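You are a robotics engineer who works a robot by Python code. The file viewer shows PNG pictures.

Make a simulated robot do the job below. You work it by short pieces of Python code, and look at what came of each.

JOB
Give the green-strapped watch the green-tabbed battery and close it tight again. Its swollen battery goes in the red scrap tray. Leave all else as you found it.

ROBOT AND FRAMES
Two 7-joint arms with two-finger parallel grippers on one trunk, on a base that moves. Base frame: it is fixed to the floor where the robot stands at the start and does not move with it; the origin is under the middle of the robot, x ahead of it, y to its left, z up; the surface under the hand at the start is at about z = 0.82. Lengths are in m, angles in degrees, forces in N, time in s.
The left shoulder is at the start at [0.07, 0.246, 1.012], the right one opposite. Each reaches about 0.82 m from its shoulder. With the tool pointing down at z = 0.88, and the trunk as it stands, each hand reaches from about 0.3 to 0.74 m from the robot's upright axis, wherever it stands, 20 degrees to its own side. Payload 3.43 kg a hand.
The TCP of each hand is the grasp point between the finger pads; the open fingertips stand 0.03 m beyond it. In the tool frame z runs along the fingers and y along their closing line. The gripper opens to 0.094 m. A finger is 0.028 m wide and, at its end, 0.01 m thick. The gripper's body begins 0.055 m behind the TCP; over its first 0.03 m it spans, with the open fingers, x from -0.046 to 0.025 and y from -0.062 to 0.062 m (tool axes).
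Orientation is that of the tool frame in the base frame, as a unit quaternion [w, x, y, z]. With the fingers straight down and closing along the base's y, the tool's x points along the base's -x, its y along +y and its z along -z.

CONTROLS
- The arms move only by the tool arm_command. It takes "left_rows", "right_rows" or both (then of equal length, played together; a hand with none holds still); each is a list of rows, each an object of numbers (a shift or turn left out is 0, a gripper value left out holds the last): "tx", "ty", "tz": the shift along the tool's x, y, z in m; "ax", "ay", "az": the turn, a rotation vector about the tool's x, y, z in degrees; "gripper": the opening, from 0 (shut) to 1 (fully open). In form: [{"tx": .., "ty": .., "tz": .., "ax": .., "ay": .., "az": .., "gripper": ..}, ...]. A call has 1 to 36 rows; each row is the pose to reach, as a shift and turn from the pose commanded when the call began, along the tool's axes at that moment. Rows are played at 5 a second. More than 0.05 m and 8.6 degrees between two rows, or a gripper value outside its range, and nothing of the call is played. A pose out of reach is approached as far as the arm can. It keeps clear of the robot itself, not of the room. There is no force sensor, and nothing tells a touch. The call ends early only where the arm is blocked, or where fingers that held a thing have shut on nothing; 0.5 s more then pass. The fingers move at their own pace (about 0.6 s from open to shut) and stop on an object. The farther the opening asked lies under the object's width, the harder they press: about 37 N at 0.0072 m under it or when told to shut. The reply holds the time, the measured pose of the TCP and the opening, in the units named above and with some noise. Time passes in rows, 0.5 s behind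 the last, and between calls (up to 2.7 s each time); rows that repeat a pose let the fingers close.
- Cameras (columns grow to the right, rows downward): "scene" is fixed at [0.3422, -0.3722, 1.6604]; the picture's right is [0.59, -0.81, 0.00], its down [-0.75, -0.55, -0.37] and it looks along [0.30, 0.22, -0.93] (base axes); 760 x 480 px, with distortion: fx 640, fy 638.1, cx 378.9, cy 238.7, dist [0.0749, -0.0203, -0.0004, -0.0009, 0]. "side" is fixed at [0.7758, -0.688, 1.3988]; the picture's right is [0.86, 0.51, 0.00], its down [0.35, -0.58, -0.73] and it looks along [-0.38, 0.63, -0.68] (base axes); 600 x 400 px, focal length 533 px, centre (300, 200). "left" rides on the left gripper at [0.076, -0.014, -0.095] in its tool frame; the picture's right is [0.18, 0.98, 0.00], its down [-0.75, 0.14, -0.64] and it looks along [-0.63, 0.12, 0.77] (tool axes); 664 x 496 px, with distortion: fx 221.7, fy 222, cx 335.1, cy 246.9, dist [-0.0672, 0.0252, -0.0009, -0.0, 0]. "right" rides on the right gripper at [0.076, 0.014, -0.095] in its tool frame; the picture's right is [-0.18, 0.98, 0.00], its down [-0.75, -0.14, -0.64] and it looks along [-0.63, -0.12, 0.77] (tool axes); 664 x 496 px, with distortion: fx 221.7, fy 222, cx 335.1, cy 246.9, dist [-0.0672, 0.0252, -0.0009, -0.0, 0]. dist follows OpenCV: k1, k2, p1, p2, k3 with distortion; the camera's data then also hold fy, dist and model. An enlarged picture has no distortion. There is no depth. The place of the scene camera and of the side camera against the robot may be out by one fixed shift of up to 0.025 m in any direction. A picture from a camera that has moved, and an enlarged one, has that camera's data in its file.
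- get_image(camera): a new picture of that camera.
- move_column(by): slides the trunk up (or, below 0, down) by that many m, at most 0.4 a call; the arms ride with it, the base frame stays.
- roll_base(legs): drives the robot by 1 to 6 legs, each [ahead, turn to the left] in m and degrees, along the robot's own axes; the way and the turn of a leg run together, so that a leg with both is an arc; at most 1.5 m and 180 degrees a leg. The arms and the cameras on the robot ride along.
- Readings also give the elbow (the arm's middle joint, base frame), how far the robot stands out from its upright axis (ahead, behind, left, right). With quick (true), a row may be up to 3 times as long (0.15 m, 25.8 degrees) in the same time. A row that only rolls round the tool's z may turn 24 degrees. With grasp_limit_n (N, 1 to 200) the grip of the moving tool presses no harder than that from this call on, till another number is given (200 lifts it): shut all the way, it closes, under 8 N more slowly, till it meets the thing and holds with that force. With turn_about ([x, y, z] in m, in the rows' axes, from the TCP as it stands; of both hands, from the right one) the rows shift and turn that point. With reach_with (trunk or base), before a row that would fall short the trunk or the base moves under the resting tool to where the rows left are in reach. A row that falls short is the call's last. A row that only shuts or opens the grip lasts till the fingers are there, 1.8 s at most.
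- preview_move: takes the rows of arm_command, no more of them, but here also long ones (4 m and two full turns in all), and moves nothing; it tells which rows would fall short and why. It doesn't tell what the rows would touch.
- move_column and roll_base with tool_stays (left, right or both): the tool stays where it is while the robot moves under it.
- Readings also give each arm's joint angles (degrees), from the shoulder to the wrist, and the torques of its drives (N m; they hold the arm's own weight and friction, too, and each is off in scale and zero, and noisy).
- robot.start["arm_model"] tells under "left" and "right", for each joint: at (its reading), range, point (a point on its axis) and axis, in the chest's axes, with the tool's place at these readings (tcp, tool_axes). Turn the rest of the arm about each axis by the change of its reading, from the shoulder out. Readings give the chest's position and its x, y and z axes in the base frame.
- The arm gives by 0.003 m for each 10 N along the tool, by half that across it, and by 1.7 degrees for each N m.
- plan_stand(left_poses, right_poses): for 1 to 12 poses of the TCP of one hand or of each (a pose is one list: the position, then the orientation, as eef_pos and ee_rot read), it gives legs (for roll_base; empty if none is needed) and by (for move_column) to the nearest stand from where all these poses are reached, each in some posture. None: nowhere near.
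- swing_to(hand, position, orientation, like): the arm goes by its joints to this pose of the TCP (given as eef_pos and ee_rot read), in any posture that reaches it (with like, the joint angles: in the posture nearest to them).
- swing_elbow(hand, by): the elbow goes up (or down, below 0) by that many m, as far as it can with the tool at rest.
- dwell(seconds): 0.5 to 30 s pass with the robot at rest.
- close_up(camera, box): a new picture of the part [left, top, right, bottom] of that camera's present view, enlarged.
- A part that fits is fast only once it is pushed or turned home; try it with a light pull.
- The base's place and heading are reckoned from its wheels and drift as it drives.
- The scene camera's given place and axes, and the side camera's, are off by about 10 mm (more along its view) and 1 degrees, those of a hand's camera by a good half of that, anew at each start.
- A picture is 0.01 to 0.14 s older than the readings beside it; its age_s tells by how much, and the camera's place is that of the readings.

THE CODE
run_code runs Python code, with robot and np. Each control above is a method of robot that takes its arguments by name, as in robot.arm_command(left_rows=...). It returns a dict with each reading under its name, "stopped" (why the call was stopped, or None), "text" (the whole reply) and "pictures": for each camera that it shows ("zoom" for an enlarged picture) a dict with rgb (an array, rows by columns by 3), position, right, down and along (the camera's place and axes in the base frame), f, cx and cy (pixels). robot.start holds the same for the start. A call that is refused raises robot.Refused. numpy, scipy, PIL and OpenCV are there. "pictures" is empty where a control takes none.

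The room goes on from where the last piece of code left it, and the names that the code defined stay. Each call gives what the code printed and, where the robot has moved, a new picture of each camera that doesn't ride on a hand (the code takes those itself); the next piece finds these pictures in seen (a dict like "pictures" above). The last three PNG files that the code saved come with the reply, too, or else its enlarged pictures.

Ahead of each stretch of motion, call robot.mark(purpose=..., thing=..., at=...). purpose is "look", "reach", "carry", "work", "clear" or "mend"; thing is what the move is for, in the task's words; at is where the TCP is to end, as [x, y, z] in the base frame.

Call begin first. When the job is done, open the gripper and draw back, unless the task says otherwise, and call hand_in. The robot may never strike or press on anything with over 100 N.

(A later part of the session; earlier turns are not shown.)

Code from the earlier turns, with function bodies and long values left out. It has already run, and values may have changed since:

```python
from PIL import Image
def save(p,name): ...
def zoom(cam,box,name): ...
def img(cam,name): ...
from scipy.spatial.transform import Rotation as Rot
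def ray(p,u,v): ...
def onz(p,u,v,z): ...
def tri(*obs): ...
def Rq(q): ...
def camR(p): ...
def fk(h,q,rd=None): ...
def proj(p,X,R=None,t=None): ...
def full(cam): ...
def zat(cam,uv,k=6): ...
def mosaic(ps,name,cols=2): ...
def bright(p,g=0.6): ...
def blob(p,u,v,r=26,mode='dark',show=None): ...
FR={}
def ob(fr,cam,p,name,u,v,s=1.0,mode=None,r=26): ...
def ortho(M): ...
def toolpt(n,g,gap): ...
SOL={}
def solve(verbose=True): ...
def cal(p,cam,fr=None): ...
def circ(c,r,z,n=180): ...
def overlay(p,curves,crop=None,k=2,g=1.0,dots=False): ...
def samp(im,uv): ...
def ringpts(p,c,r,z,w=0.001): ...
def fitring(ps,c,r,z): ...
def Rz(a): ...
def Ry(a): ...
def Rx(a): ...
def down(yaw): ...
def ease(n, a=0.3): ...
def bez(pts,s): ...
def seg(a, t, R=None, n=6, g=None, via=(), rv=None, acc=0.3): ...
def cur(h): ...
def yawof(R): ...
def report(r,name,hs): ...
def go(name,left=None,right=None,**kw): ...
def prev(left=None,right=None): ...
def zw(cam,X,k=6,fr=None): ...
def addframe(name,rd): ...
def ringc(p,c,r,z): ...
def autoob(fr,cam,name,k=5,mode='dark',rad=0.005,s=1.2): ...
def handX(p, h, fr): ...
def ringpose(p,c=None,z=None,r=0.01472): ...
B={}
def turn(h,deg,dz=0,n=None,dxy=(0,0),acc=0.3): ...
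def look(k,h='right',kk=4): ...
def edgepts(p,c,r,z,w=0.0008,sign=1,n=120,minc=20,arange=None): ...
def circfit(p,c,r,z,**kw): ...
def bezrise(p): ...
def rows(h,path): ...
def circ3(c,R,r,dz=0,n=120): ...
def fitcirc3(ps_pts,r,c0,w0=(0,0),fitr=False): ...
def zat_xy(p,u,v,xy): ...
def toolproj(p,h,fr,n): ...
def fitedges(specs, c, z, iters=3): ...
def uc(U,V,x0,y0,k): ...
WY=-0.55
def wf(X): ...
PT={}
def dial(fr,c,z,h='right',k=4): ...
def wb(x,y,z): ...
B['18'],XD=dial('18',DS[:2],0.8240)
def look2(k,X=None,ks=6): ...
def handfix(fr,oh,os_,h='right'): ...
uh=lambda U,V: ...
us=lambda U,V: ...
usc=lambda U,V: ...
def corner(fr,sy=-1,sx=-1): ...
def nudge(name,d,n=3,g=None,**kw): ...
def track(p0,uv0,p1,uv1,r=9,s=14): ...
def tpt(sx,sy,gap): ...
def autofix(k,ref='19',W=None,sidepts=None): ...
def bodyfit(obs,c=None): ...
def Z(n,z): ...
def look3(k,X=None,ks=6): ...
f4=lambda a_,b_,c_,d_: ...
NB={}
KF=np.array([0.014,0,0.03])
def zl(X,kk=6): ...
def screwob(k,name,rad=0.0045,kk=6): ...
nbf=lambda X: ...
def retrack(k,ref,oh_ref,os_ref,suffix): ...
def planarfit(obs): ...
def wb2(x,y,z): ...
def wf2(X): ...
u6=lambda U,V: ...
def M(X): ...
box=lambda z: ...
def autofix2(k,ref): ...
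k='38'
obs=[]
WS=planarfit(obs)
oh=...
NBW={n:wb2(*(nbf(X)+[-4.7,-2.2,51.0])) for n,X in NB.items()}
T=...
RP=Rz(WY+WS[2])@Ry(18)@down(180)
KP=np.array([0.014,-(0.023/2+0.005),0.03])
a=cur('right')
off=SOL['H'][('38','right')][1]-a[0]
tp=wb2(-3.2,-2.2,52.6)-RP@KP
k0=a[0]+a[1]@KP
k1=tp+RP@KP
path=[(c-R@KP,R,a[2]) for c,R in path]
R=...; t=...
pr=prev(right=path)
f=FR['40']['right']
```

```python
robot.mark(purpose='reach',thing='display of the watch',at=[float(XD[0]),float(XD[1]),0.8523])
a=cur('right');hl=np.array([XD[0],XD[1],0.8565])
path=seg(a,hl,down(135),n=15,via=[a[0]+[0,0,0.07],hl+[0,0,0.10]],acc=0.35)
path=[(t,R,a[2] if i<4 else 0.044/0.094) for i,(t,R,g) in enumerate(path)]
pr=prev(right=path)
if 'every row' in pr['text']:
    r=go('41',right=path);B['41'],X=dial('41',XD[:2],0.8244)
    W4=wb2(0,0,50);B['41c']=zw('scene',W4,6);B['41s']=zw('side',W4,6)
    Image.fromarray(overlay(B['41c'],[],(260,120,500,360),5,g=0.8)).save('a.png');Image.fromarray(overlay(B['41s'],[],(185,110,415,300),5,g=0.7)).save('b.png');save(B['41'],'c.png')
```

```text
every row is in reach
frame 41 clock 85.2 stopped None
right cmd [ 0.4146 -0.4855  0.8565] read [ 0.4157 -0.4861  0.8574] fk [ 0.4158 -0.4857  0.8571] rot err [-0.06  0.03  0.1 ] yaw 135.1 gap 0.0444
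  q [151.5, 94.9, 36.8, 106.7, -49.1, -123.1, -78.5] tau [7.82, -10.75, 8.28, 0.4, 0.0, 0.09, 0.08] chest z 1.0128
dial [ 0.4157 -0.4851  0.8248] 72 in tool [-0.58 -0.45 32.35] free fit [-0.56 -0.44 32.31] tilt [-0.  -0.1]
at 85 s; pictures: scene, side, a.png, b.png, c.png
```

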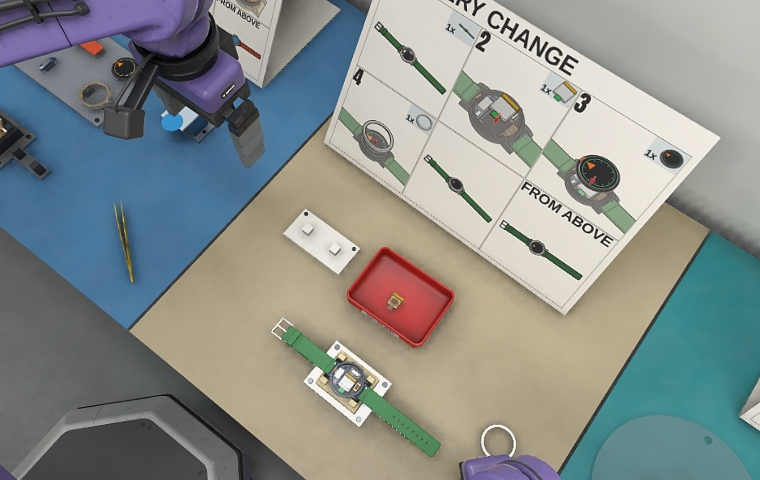

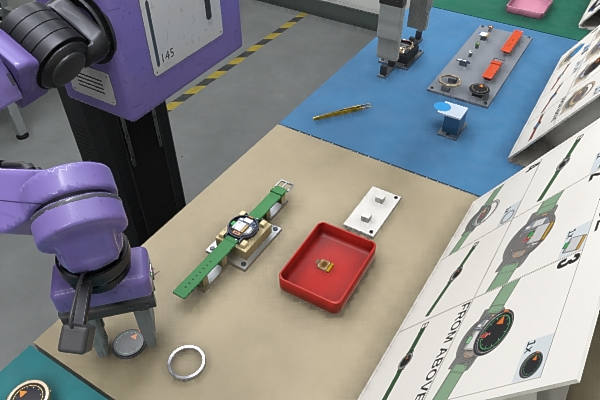

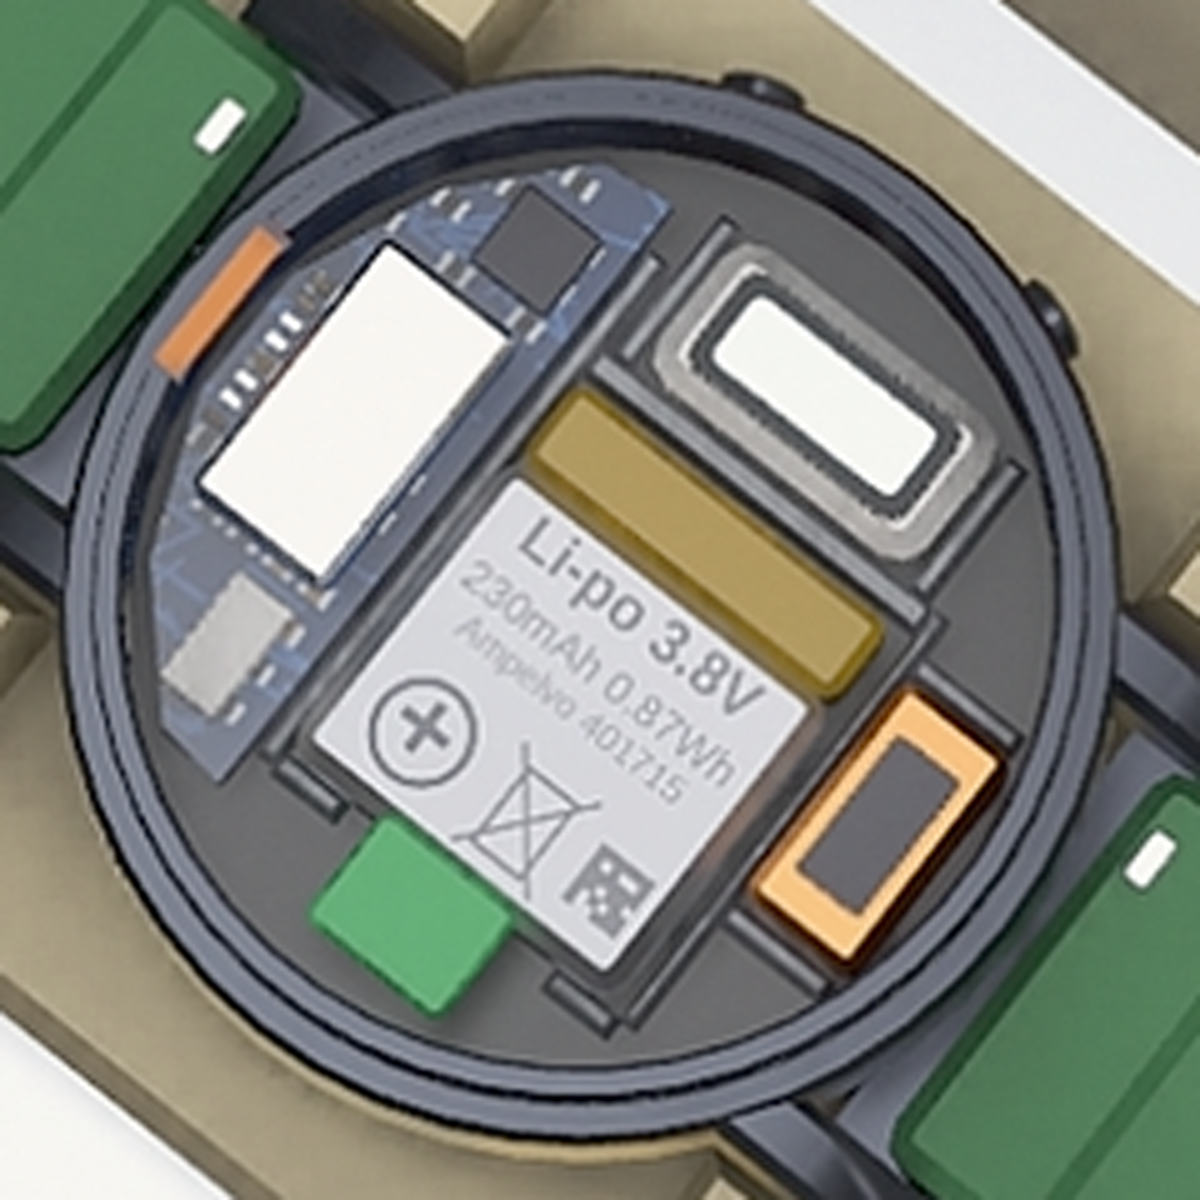

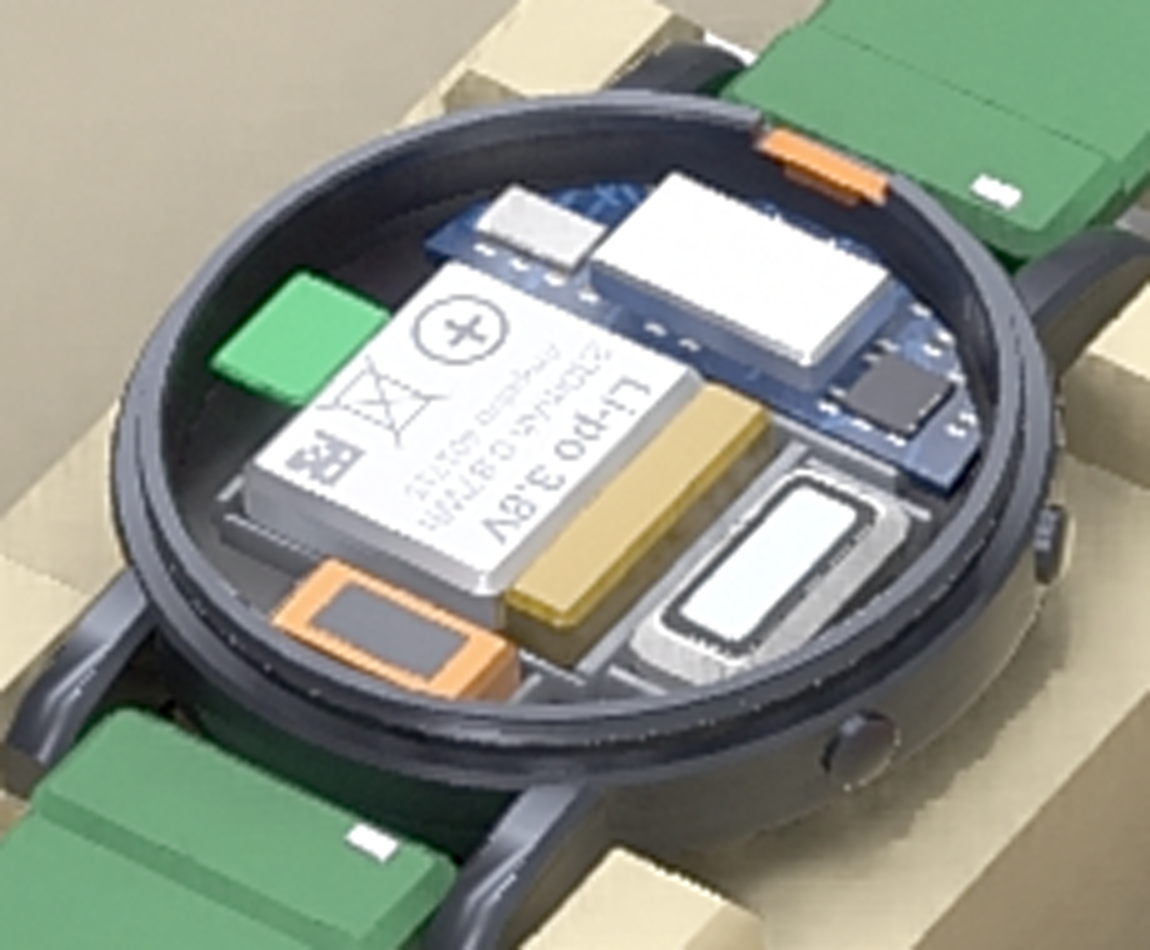

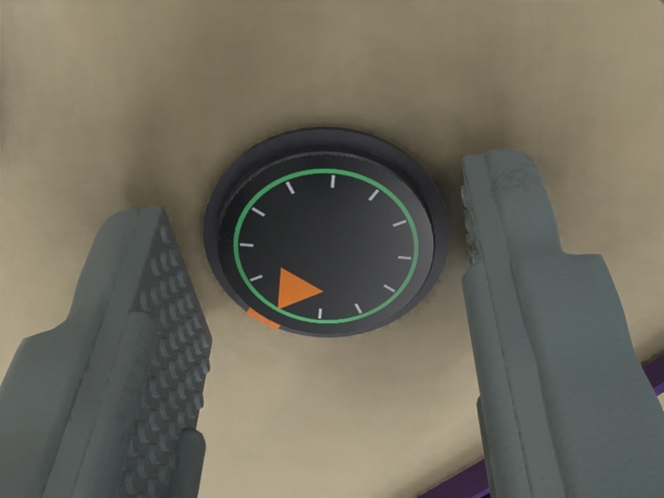

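```python
obs=[]
for key in('c','s'):
    for X in [PT[n] for n in('shield1','shield2','shield3','shield4','motor NR','motor in NL','motor in FL','spk FL','spk NR','notch1','notch2','chip1')]+[wb(5.5,-25,48.5),wb(5.5,25,48.5)]:
        uv,c=track(B['16'+key],proj(B['16'+key],X)[0],B['41'+key],proj(B['41'+key],X+[0.0002,-0.0007,0])[0],6,6)
        if c>0.85:obs.append((B['41'+key],uv,X))
WS=planarfit(obs);print(len(obs))
for n,(a_,b_) in {'plus':((423,730),(461,328)),'bin':((526,820),(384,401)),'topNL':((316,738),(450,262)),'topNR':((604,970),(251,468)),'topFR':((808,708),(485,572)),'topFL':((516,479),(693,368)),'goldFR':((877,635),(561,615))}.items():
    X,e=tri((B['41c'],*uc(*a_,260,120,5)),(B['41s'],*uc(*b_,185,110,5)));print(n,wf2(X),e[0]*1e3)
a=cur('right');t1=a[0]+a[1]@np.array([-0.0004,-0.0003,0.0040])
r=go('42',right=seg(a,t1,n=4,g=0.0395/0.094));B['42'],X=dial('42',XD[:2],0.8244);save(B['42'],'a.png')
```

```text
watch shift [-0.07 -0.83] turn -0.65 res 0.3
28
plus [-8.75  2.22 51.48] 0.1
bin [-9.   -3.42 51.37] 0.0
topNL [-11.73   5.45  51.53] 0.0
topNR [-11.8   -9.78  51.  ] 0.1
topFR [ 1.63 -9.8  51.43] 0.0
topFL [ 1.75  5.8  51.27] 0.3
goldFR [  5.87 -10.01  51.02] 0.2
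frame 42 clock 86.7 stopped None
right cmd [ 0.4146 -0.485   0.8525] read [ 0.4152 -0.4855  0.8534] fk [ 0.4158 -0.4854  0.8534] rot err [0.02 0.18 0.03] yaw 135.0 gap 0.0403
  q [151.3, 94.9, 36.4, 106.7, -49.6, -122.4, -78.8] tau [7.95, -10.04, 8.65, 0.83, -0.18, -0.1, 0.12] chest z 1.0128
dial [ 0.4153 -0.4846  0.8247] 72 in tool [-0.8  -0.44 28.7 ] free fit [-0.78 -0.44 28.68] tilt [ 0.  -0.1]
at 87 s; pictures: scene, side, a.png
```

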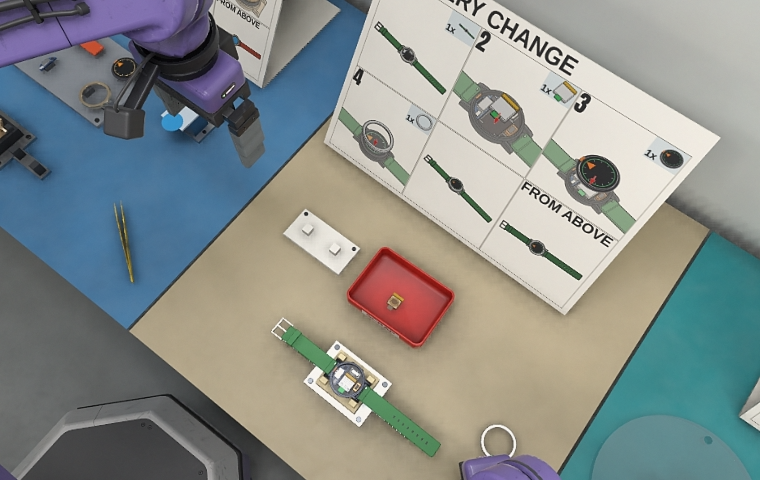

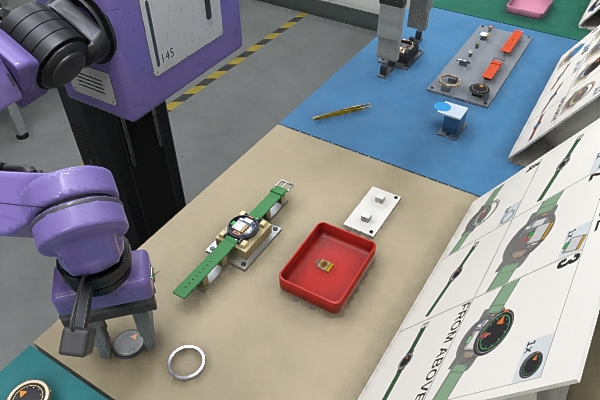

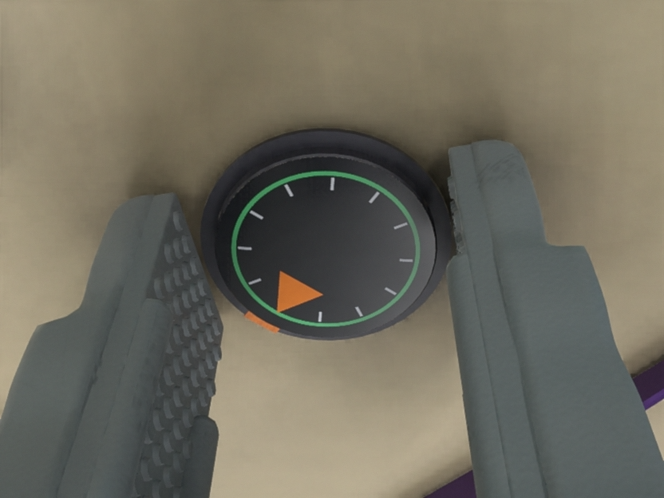

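```python
a=cur('right');t1=a[0]+a[1]@np.array([0,-0.0002,0.0007])
r=go('43',right=[(t1,a[1],0.0372/0.094),(t1,a[1],0.0372/0.094),(t1,a[1],0.0)],grasp_limit_n=14)
def dialyaw(p,X,fr,h='right'):
    uv=proj(p,X+[0,0.0096,0])[0];rr=0.007*p['f']/((X-p['position'])@p['along'])
    u,v=blob(p,*uv,rr,'orange');T=onz(p,u,v,X[2]);y1=np.degrees(np.arctan2(T[1]-X[1],T[0]-X[0]))-90
    g=p['rgb'].astype(float).min(2);an=[]
    for i in range(1,12):
        aa=np.linspace(-5,5,101);a0=90+y1+30*i
        s=np.mean([samp(g,proj(p,X+r_*np.stack([np.cos(np.radians(a0+aa)),np.sin(np.radians(a0+aa)),0*aa],1))) for r_ in(0.0124,0.0128,0.0132)],0)
        s=s-np.median(s)
        if s.max()>15:s=np.clip(s-0.4*s.max(),0,None);an.append((s*aa).sum()/s.sum())
    y=y1+np.median(an);print('dial yaw',round(y1,2),round(y,2),len(an),'rel to hand',round(y-yawof(FR[fr][h]['R']),2));return y-yawof(FR[fr][h]['R'])
B['43'],X=dial('43',XD[:2],0.8244);ry=dialyaw(B['43'],X,'43');save(B['43'],'a.png')
f=FR['43']['right'];DT=f['R'].T@(X-f['t'])
X14,_=ringpose(B['14']);ry14=dialyaw(B['14'],X14,'14')
```

```text
frame 43 clock 88.2 stopped None
right cmd [ 0.4147 -0.4848  0.8518] read [ 0.4146 -0.4855  0.8511] fk [ 0.4153 -0.4853  0.8522] rot err [ 0.04  0.15 -0.05] yaw 134.9 gap 0.0347
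  q [151.2, 95.1, 36.4, 106.8, -49.8, -122.3, -78.8] tau [8.21, -9.95, 8.34, 0.7, -0.21, -0.01, 0.05] chest z 1.0128
dial [ 0.4146 -0.4847  0.8241] 64 in tool [-0.8  -0.09 27.79] free fit [-0.8  -0.09 27.79] tilt [-0.   0.1]
dial yaw -0.98 -0.97 11 rel to hand -135.92
dial yaw -0.81 -0.78 11 rel to hand -135.75
at 88 s; pictures: scene, side, a.png
```

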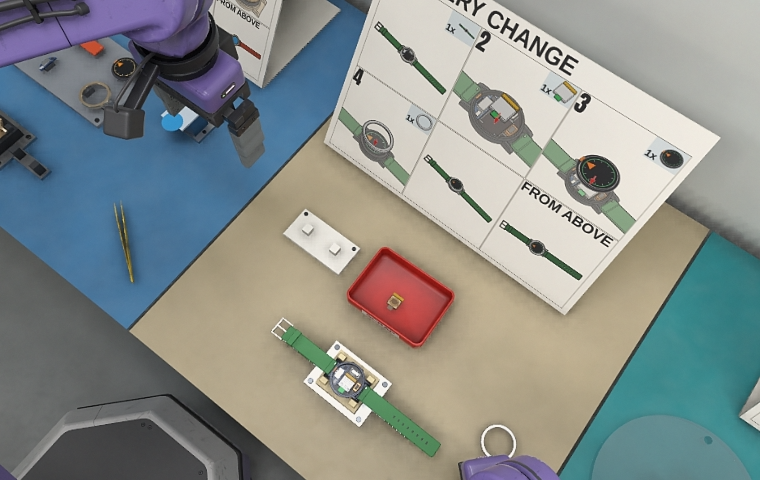

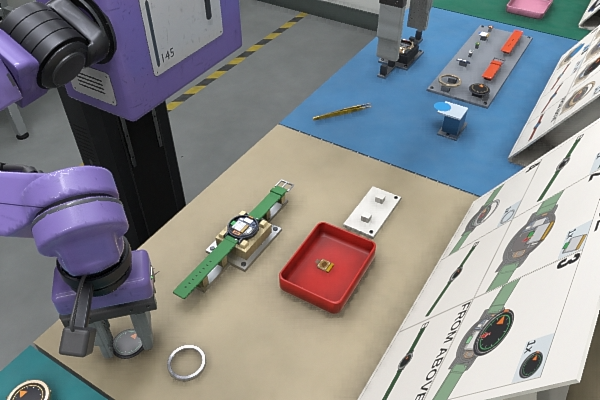

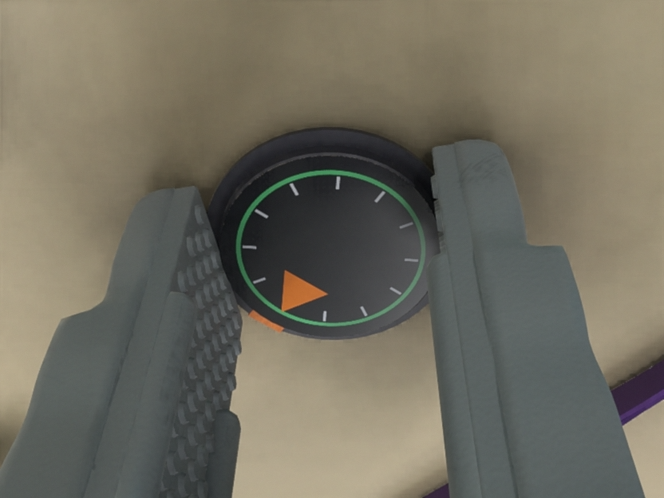

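```python
RDs=down(134.65)
CC=wb2(-0.15,0,56.4)
tD=CC-RDs@DT
robot.mark(purpose='carry',thing='display, back into the watch',at=tD.tolist())
a=cur('right');hl=tD+[0,0,0.005]
path=seg(a,hl,RDs,n=14,via=[a[0]+[0,0,0.11],hl+[0,0,0.05]],acc=0.35)
r=go('44',right=path)
def look4(k):
    B[k]=zw('right',CC,4);B[k+'s']=zw('side',W4,6)
    Image.fromarray(overlay(B[k],[],(60,20,660,440),2,g=0.6)).save('a.png');Image.fromarray(overlay(B[k+'s'],[],(160,60,440,300),4,g=0.6)).save('b.png')
look4('44')
def dial2(k,z0):
    # hand pose from two holder screws + the dial as seen by the side camera
    oh=[screwob(k,'HNR',0.0055),screwob(k,'HFR',0.0055)]
    R,t=handfix(k,oh,[]);B[k]=cal(B[k],'right',k)
    X,n=ringpose(B[k],CC[:2],z0);dt=R.T@(X-t)
    uv,x,n2=ringc(B[k+'s'],X[:2],0.01472,X[2])
    R,t=handfix(k,oh,[(B[k+'s'],uv,dt),(B[k+'s'],uv,dt)]);B[k]=cal(B[k],'right',k)
    X=t+R@dt;P=ringpts(B[k],X[:2],0.01472,X[2]);x,e=fitcirc3([(B[k],P)],0.01472,X)
    print('dial in tool',(dt*1e3).round(2),n,n2,'dial in watch',wf2(X),'tilt',np.degrees(x[3:5]).round(1));dialyaw(B[k],X,k);return X
X=dial2('44',0.8615)
mosaic([overlay(B['41c'],[circ(wb2(-0.2,0,0),0.0193,0.8529,120),circ(wb2(-0.2,0,0),0.0217,0.8508,120)],(260,120,500,360),5,g=0.6,dots=True)],'c.png',1)
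```

```text
frame 44 clock 91.7 stopped None
right cmd [ 0.4374 -0.2769  0.8892] read [ 0.4372 -0.2764  0.8892] fk [ 0.439  -0.277   0.8897] rot err [ 0.1  -0.19  0.17] yaw 134.8 gap 0.0347
  q [138.9, 63.3, 46.9, 117.9, -40.7, -99.6, -58.7] tau [11.5, -4.5, 7.53, -2.12, -0.06, -0.04, 0.07] chest z 1.0116
HNR [-2.8 -5.4]
HFR [-4.8 -6.6]
handfix [ 0.01  0.03 -0.02] [-0.67  0.24  0.09] res [-0.1  0.1  0.3  0.2]
handfix [ 0.    0.07 -0.05] [-0.67  0.31 -0.32] res [ 0.4  0.5  0.2  0.3 -0.2 -0.4 -0.2 -0.4]
dial in tool [-0.82 -0.09 27.83] 64 5 dial in watch [ 0.4   0.41 61.46] tilt [ 0.1 -0.1]
dial yaw -1.04 -1.04 11 rel to hand -135.86
at 92 s; pictures: scene, side, a.png, b.png, c.png
```

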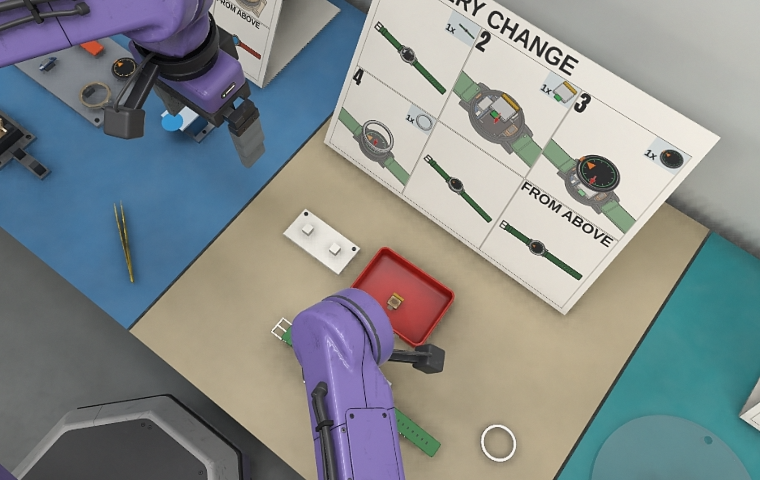

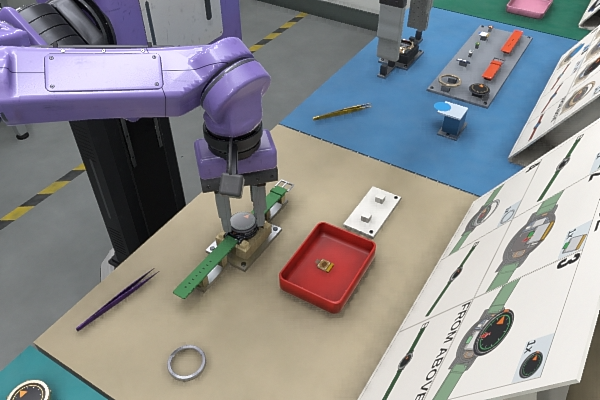

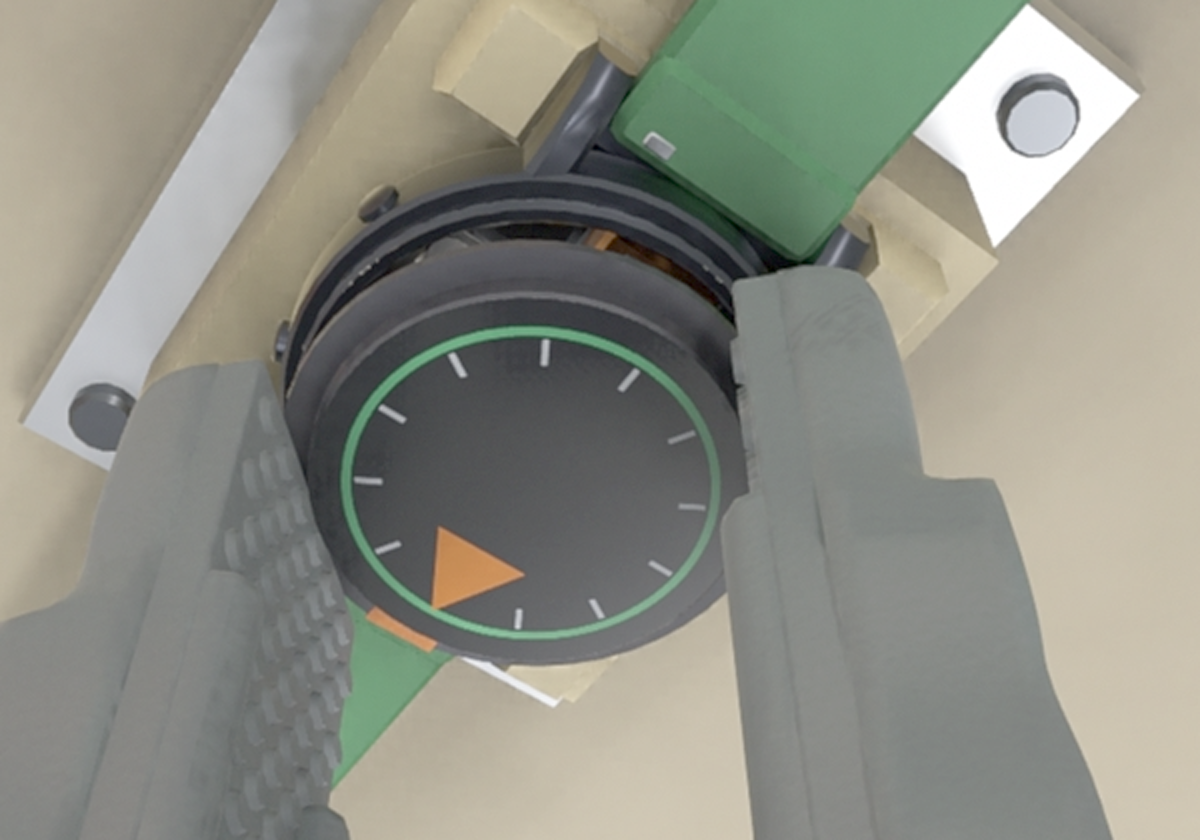

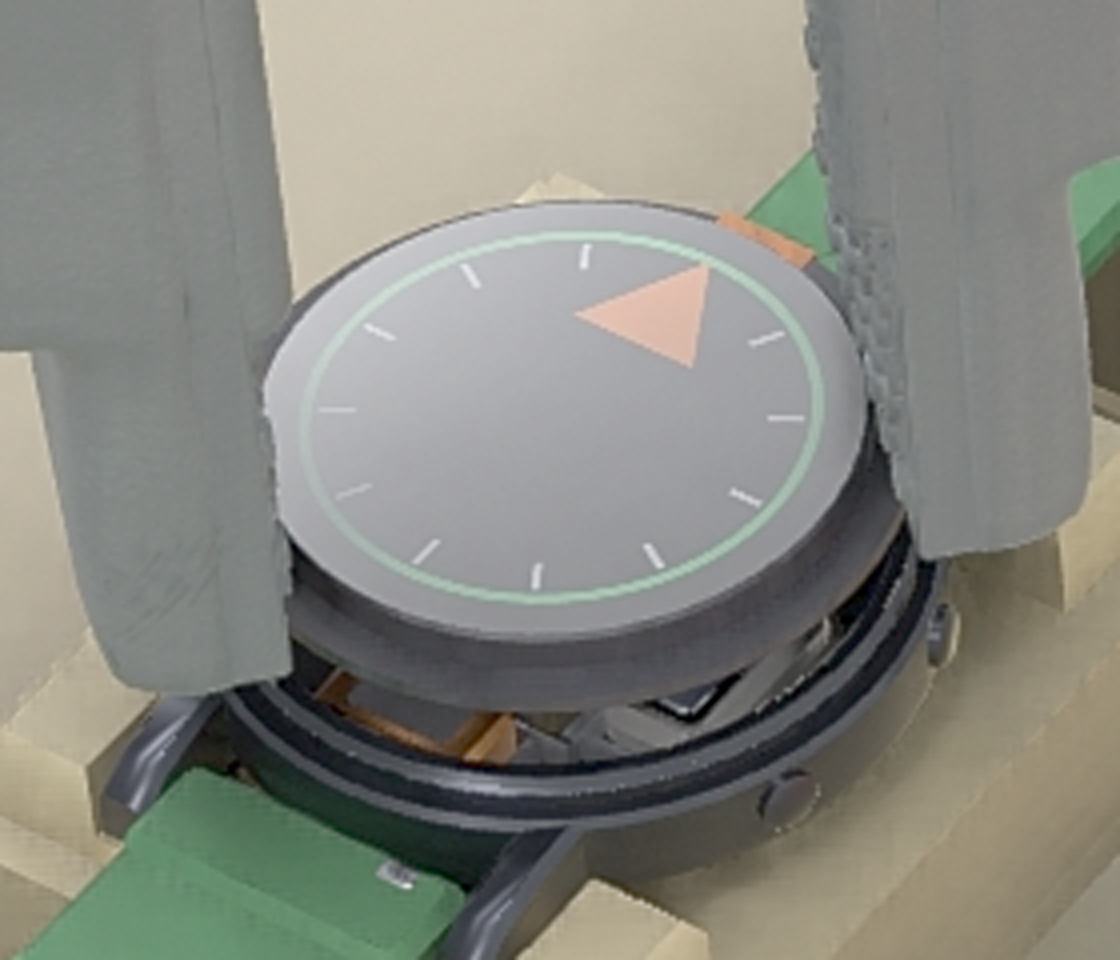

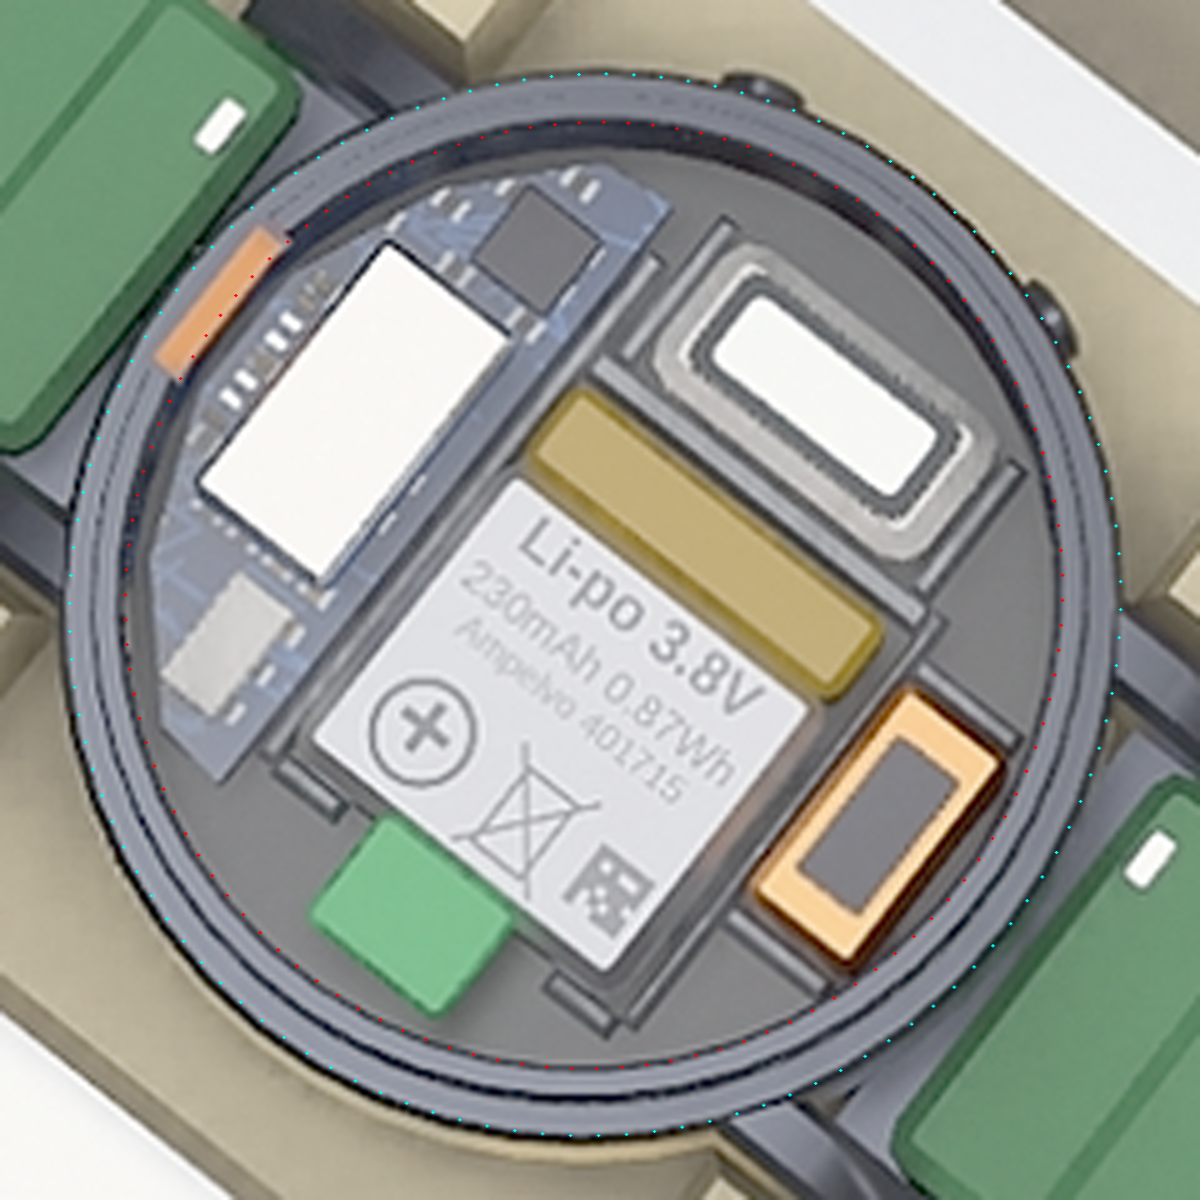

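```python
def dial2(k,z0):
    oh=[screwob(k,'HNR',0.0055),screwob(k,'HFR',0.0055)][:1]*2
    R,t=handfix(k,oh,[]);B[k]=cal(B[k],'right',k);p=B[k]
    X,n=ringpose(p,CC[:2],z0);dt=R.T@(X-t)
    u,v=blob(p,*proj(p,X+[0,0.0096,0])[0],45,'orange');T=onz(p,u,v,X[2]);tt=R.T@(T-t)
    uv=np.array(blob(B[k+'s'],*proj(B[k+'s'],T)[0],20,'orange'))
    R,t=handfix(k,oh,[(B[k+'s'],uv,tt)]*3);B[k]=cal(B[k],'right',k)
    X=t+R@dt;P=ringpts(B[k],X[:2],0.01472,X[2]);x,e=fitcirc3([(B[k],P)],0.01472,X)
    print('dial in tool',(dt*1e3).round(2),n,'dial in watch',wf2(X),'tilt',np.degrees(x[3:5]).round(1));dialyaw(B[k],X,k)
    q0=proj(B['41s'],wb2(5.5,-25,48.5))[0];q1=proj(B[k+'s'],wb2(5.5,-25,48.5))[0];q,c=track(B['41s'],q0,B[k+'s'],q1,14,6);print('case moved px',(q-q1).round(2),round(c,2));return X
X=dial2('44',0.8615)
d=np.array([-0.2,0.08,58.0])-wf2(X)+[-0.35,0.3,0];print(d)
r=nudge('45',d,4);look4('45');X=dial2('45',0.858)
```

```text
HNR [-0.7 -0.5]
HFR [-0.  -0.3]
handfix [ 0.    0.03 -0.02] [-0.53  0.19  0.29] res [0.1 0.1 0.1 0.1]
handfix [ 0.03 -0.01  0.01] [-0.71  0.17  0.24] res [-0.3  0.  -0.3  0.   0.3  0.1  0.3  0.1  0.3  0.1]
dial in tool [-0.82 -0.09 27.84] 64 dial in watch [ 0.39  0.29 62.01] tilt [ 0.1 -0.2]
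dial yaw -0.97 -0.94 11 rel to hand -135.76
case moved px [-0.25  0.75] 0.87
[-0.94  0.09 -4.01]
frame 45 clock 92.8 stopped None
right cmd [ 0.4364 -0.2768  0.8852] read [ 0.4378 -0.2794  0.8862] fk [ 0.4382 -0.2772  0.8861] rot err [ 0.1  -0.22  0.23] yaw 134.9 gap 0.0347
  q [138.6, 63.5, 46.7, 118.2, -41.4, -99.1, -58.8] tau [11.24, -4.38, 7.51, -1.94, -0.17, 0.06, 0.05] chest z 1.0116
HNR [-2.2 -9. ]
HFR [ -5.2 -11.8]
handfix [ 0.01  0.04 -0.03] [-0.7   0.52  0.44] res [0.1 0.2 0.1 0.2]
handfix [ 0.04  0.02 -0.02] [-0.93  0.53  0.13] res [-0.3  0.3 -0.3  0.3  0.3 -0.   0.3 -0.   0.3 -0. ]
dial in tool [-0.81 -0.09 27.83] 66 dial in watch [-0.23 -0.28 58.45] tilt [ 0.1 -0.2]
dial yaw -0.95 -0.9 11 rel to hand -135.79
case moved px [0.   0.75] 0.9
at 93 s; pictures: scene, side, a.png, b.png
```

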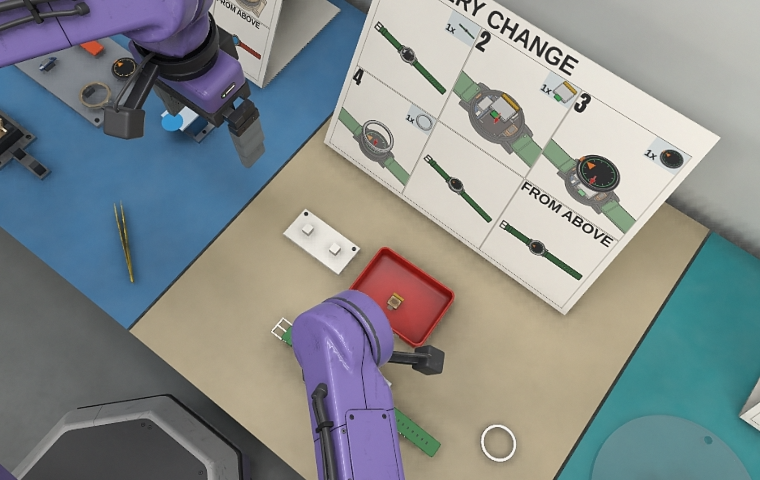

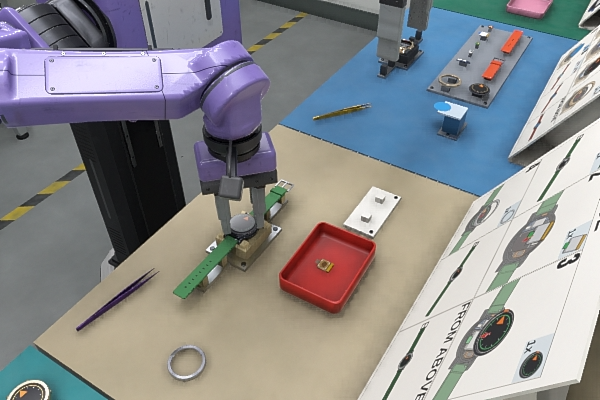

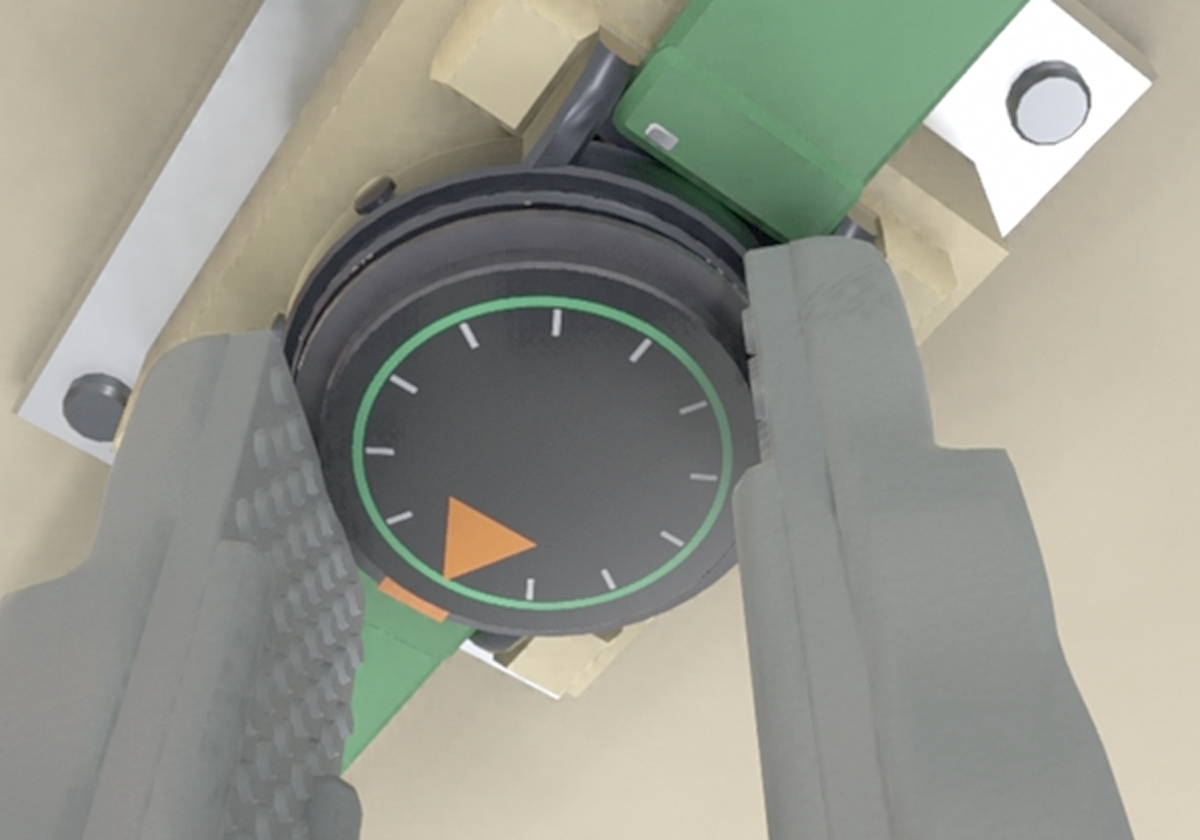

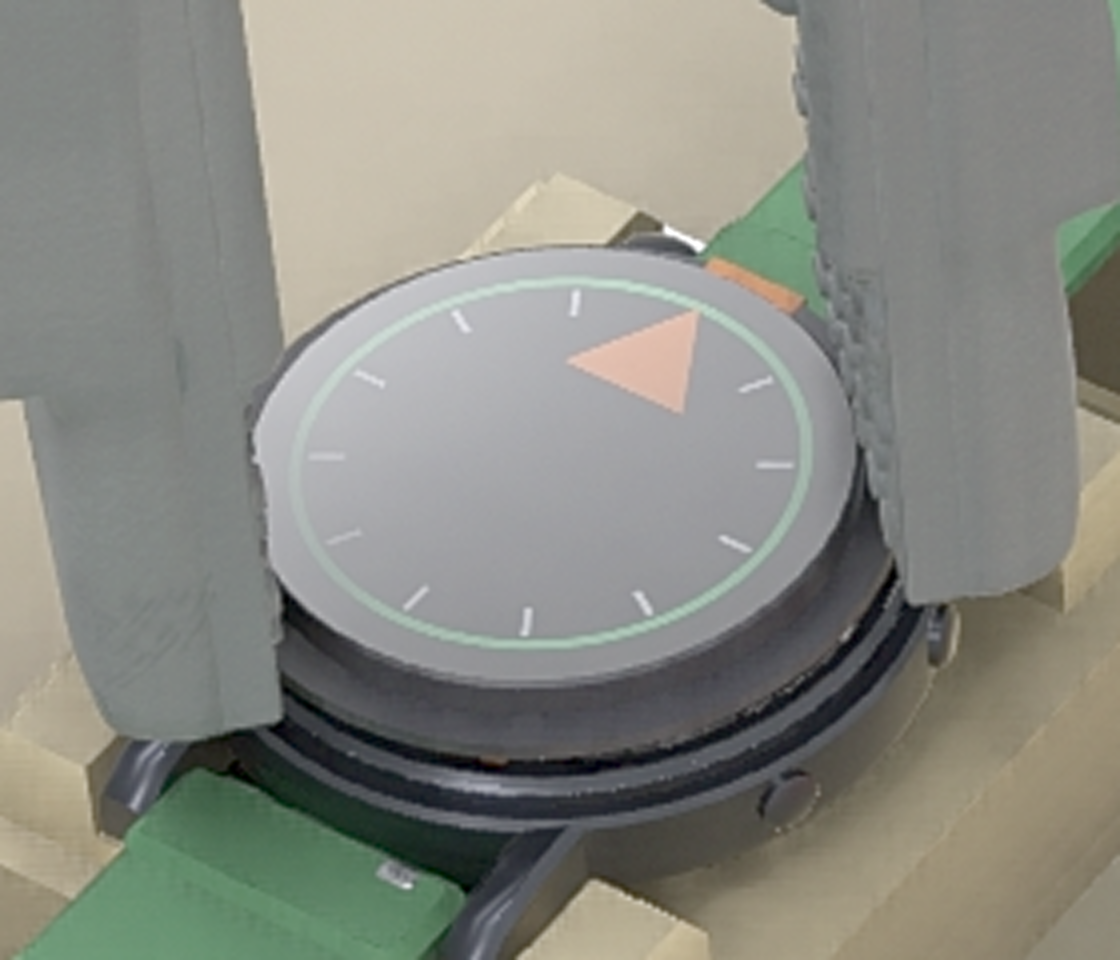

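```python
a=cur('right');d=np.array([0.0,0.5,-2.3])*1e-3
path=[(a[0]+d*s,a[1],a[2]) for s in([1,0.8,0.15],[1,1,0.35],[1,1,0.6],[1,1,0.85],[1,1,1])]
r=go('46',right=path);look4('46');X=dial2('46',0.8565)
```

```text
frame 46 clock 93.9 stopped None
right cmd [ 0.4364 -0.2763  0.8829] read [ 0.4379 -0.2774  0.8855] fk [ 0.4382 -0.2764  0.885 ] rot err [ 0.2  -0.19  0.14] yaw 134.8 gap 0.0347
  q [138.4, 63.4, 46.7, 118.2, -41.5, -98.8, -58.8] tau [10.39, -5.16, 7.14, -1.83, -0.02, 0.21, 0.04] chest z 1.0117
HNR [-2.1 -7.2]
HFR [ -4.8 -10.4]
handfix [ 0.01  0.03 -0.02] [-0.58  0.39  0.36] res [0.1 0.2 0.1 0.2]
handfix [ 0.04  0.01 -0.01] [-0.85  0.4   0.02] res [-0.3  0.2 -0.3  0.2  0.3 -0.   0.3 -0.   0.3 -0. ]
dial in tool [-0.71 -0.07 27.69] 64 dial in watch [-0.13  0.64 57.48] tilt [ 0.3 -0.1]
dial yaw -0.98 -0.99 11 rel to hand -135.78
case moved px [ 1.   -0.75] 0.97
at 94 s; pictures: scene, side, a.png, b.png
```

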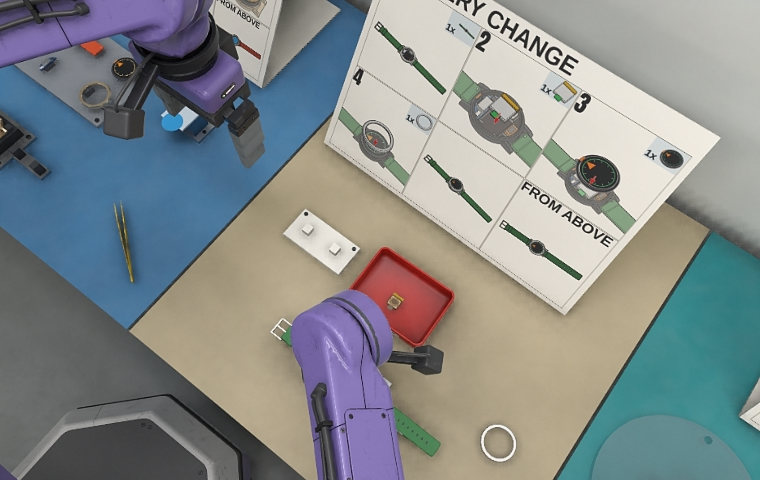

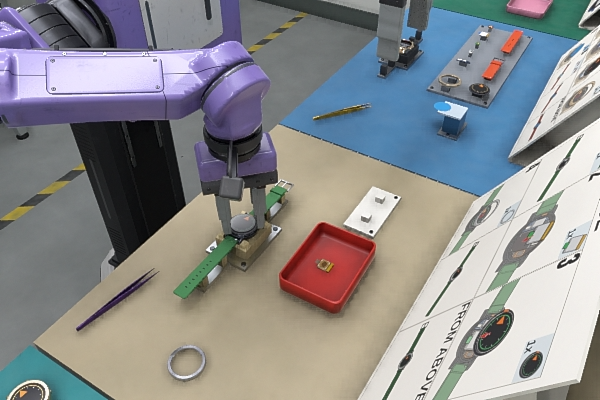

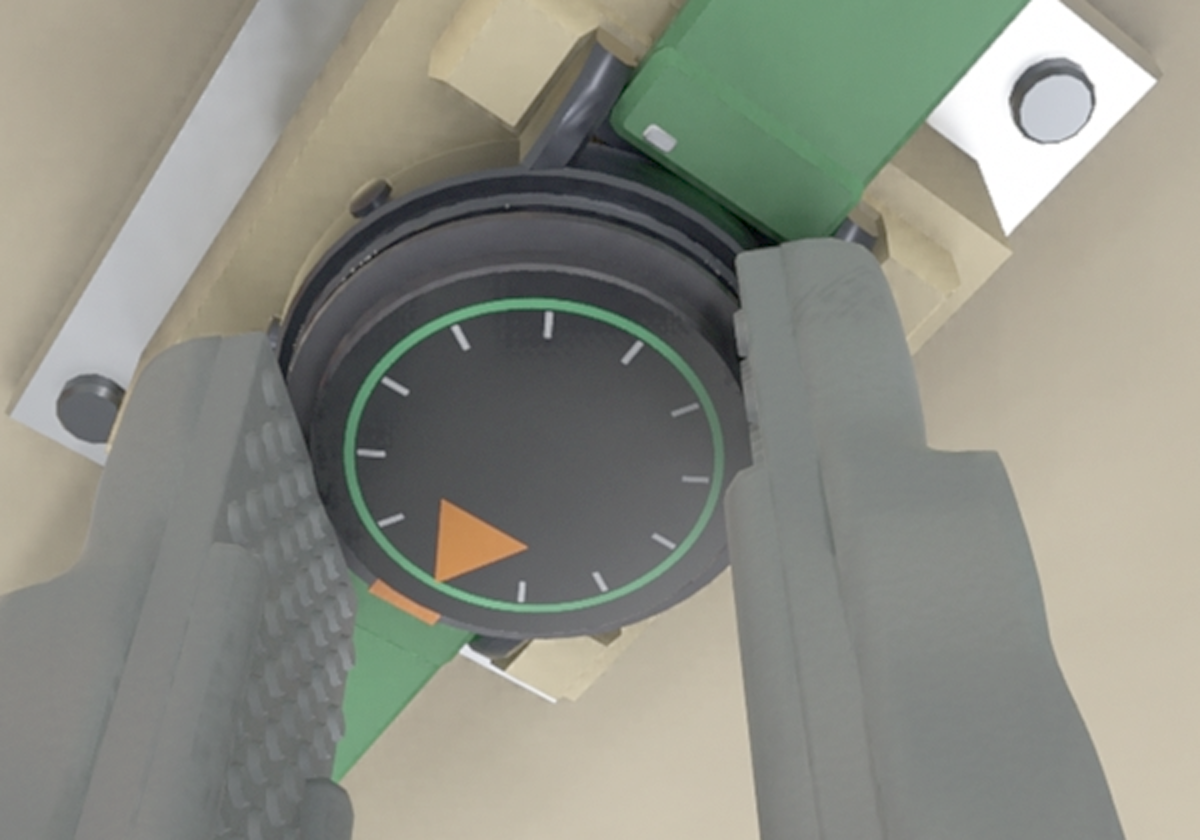

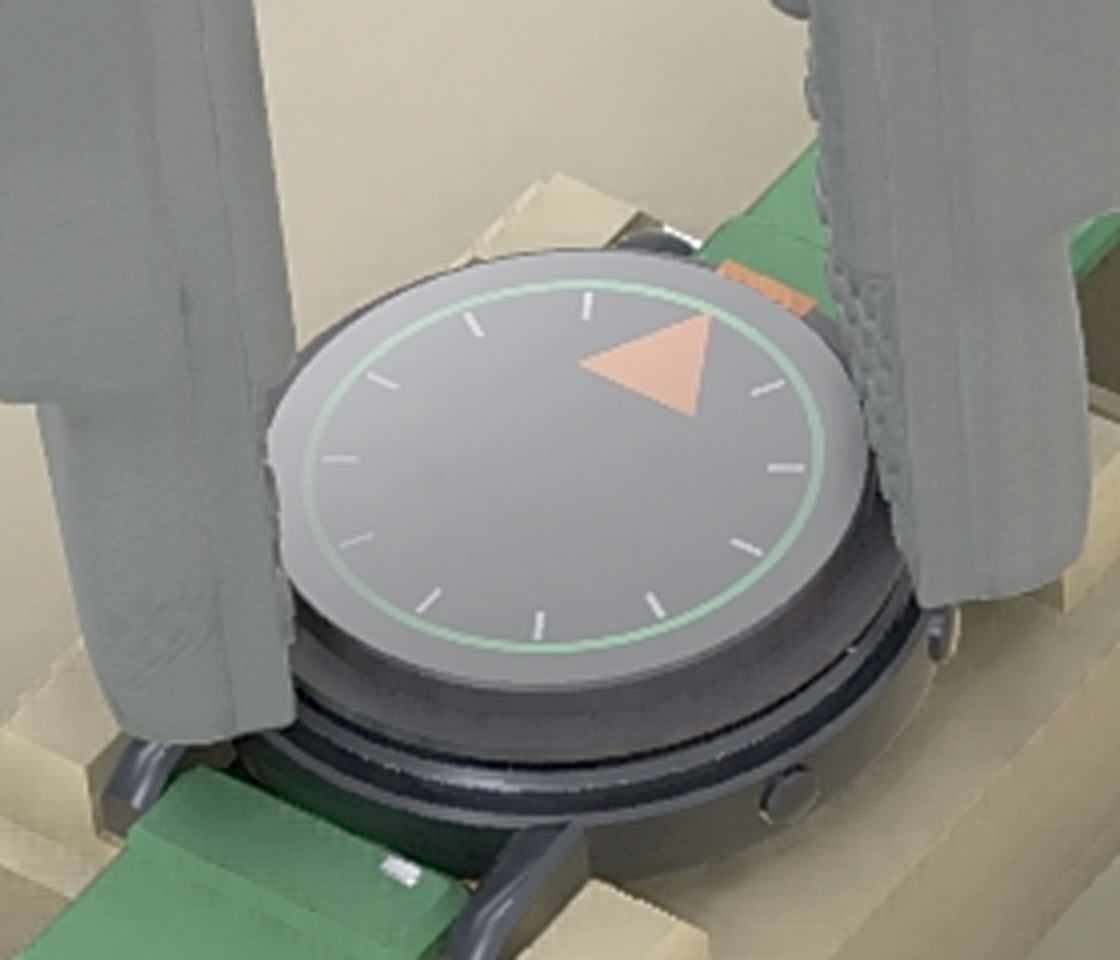

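```python
robot.mark(purpose='mend',thing='centre the display on the case',at=tD.tolist())
a=cur('right');d=np.array([-0.1,-0.75,1.7])*1e-3
path=[(a[0]+d*s,a[1],a[2]) for s in([0,0,0.6],[0.5,0.5,1],[1,1,1])]
r=go('47',right=path);look4('47');X=dial2('47',0.8575)
```

```text
frame 47 clock 95.9 stopped None
right cmd [ 0.4363 -0.277   0.8846] read [ 0.4377 -0.277   0.885 ] fk [ 0.4382 -0.2772  0.8849] rot err [0.   0.11 0.2 ] yaw 134.8 gap 0.0347
  q [138.5, 63.2, 46.5, 118.0, -41.2, -99.1, -58.9] tau [10.53, -4.58, 7.66, -2.27, -0.23, 0.03, 0.01] chest z 1.0116
HNR [-5.  -7.6]
HFR [-7.7 -9.7]
handfix [-0.    0.04 -0.03] [-0.83  0.23  0.44] res [0.1 0.2 0.1 0.2]
handfix [ 0.03  0.01 -0.  ] [-1.04  0.23  0.26] res [-0.2  0.1 -0.2  0.1  0.3  0.   0.3  0.   0.3  0. ]
dial in tool [-0.73 -0.06 27.72] 63 dial in watch [-0.53 -0.15 57.46] tilt [0.1 0.1]
dial yaw -1.09 -1.06 11 rel to hand -135.91
case moved px [0.25 0.  ] 0.95
at 96 s; pictures: scene, side, a.png, b.png
```

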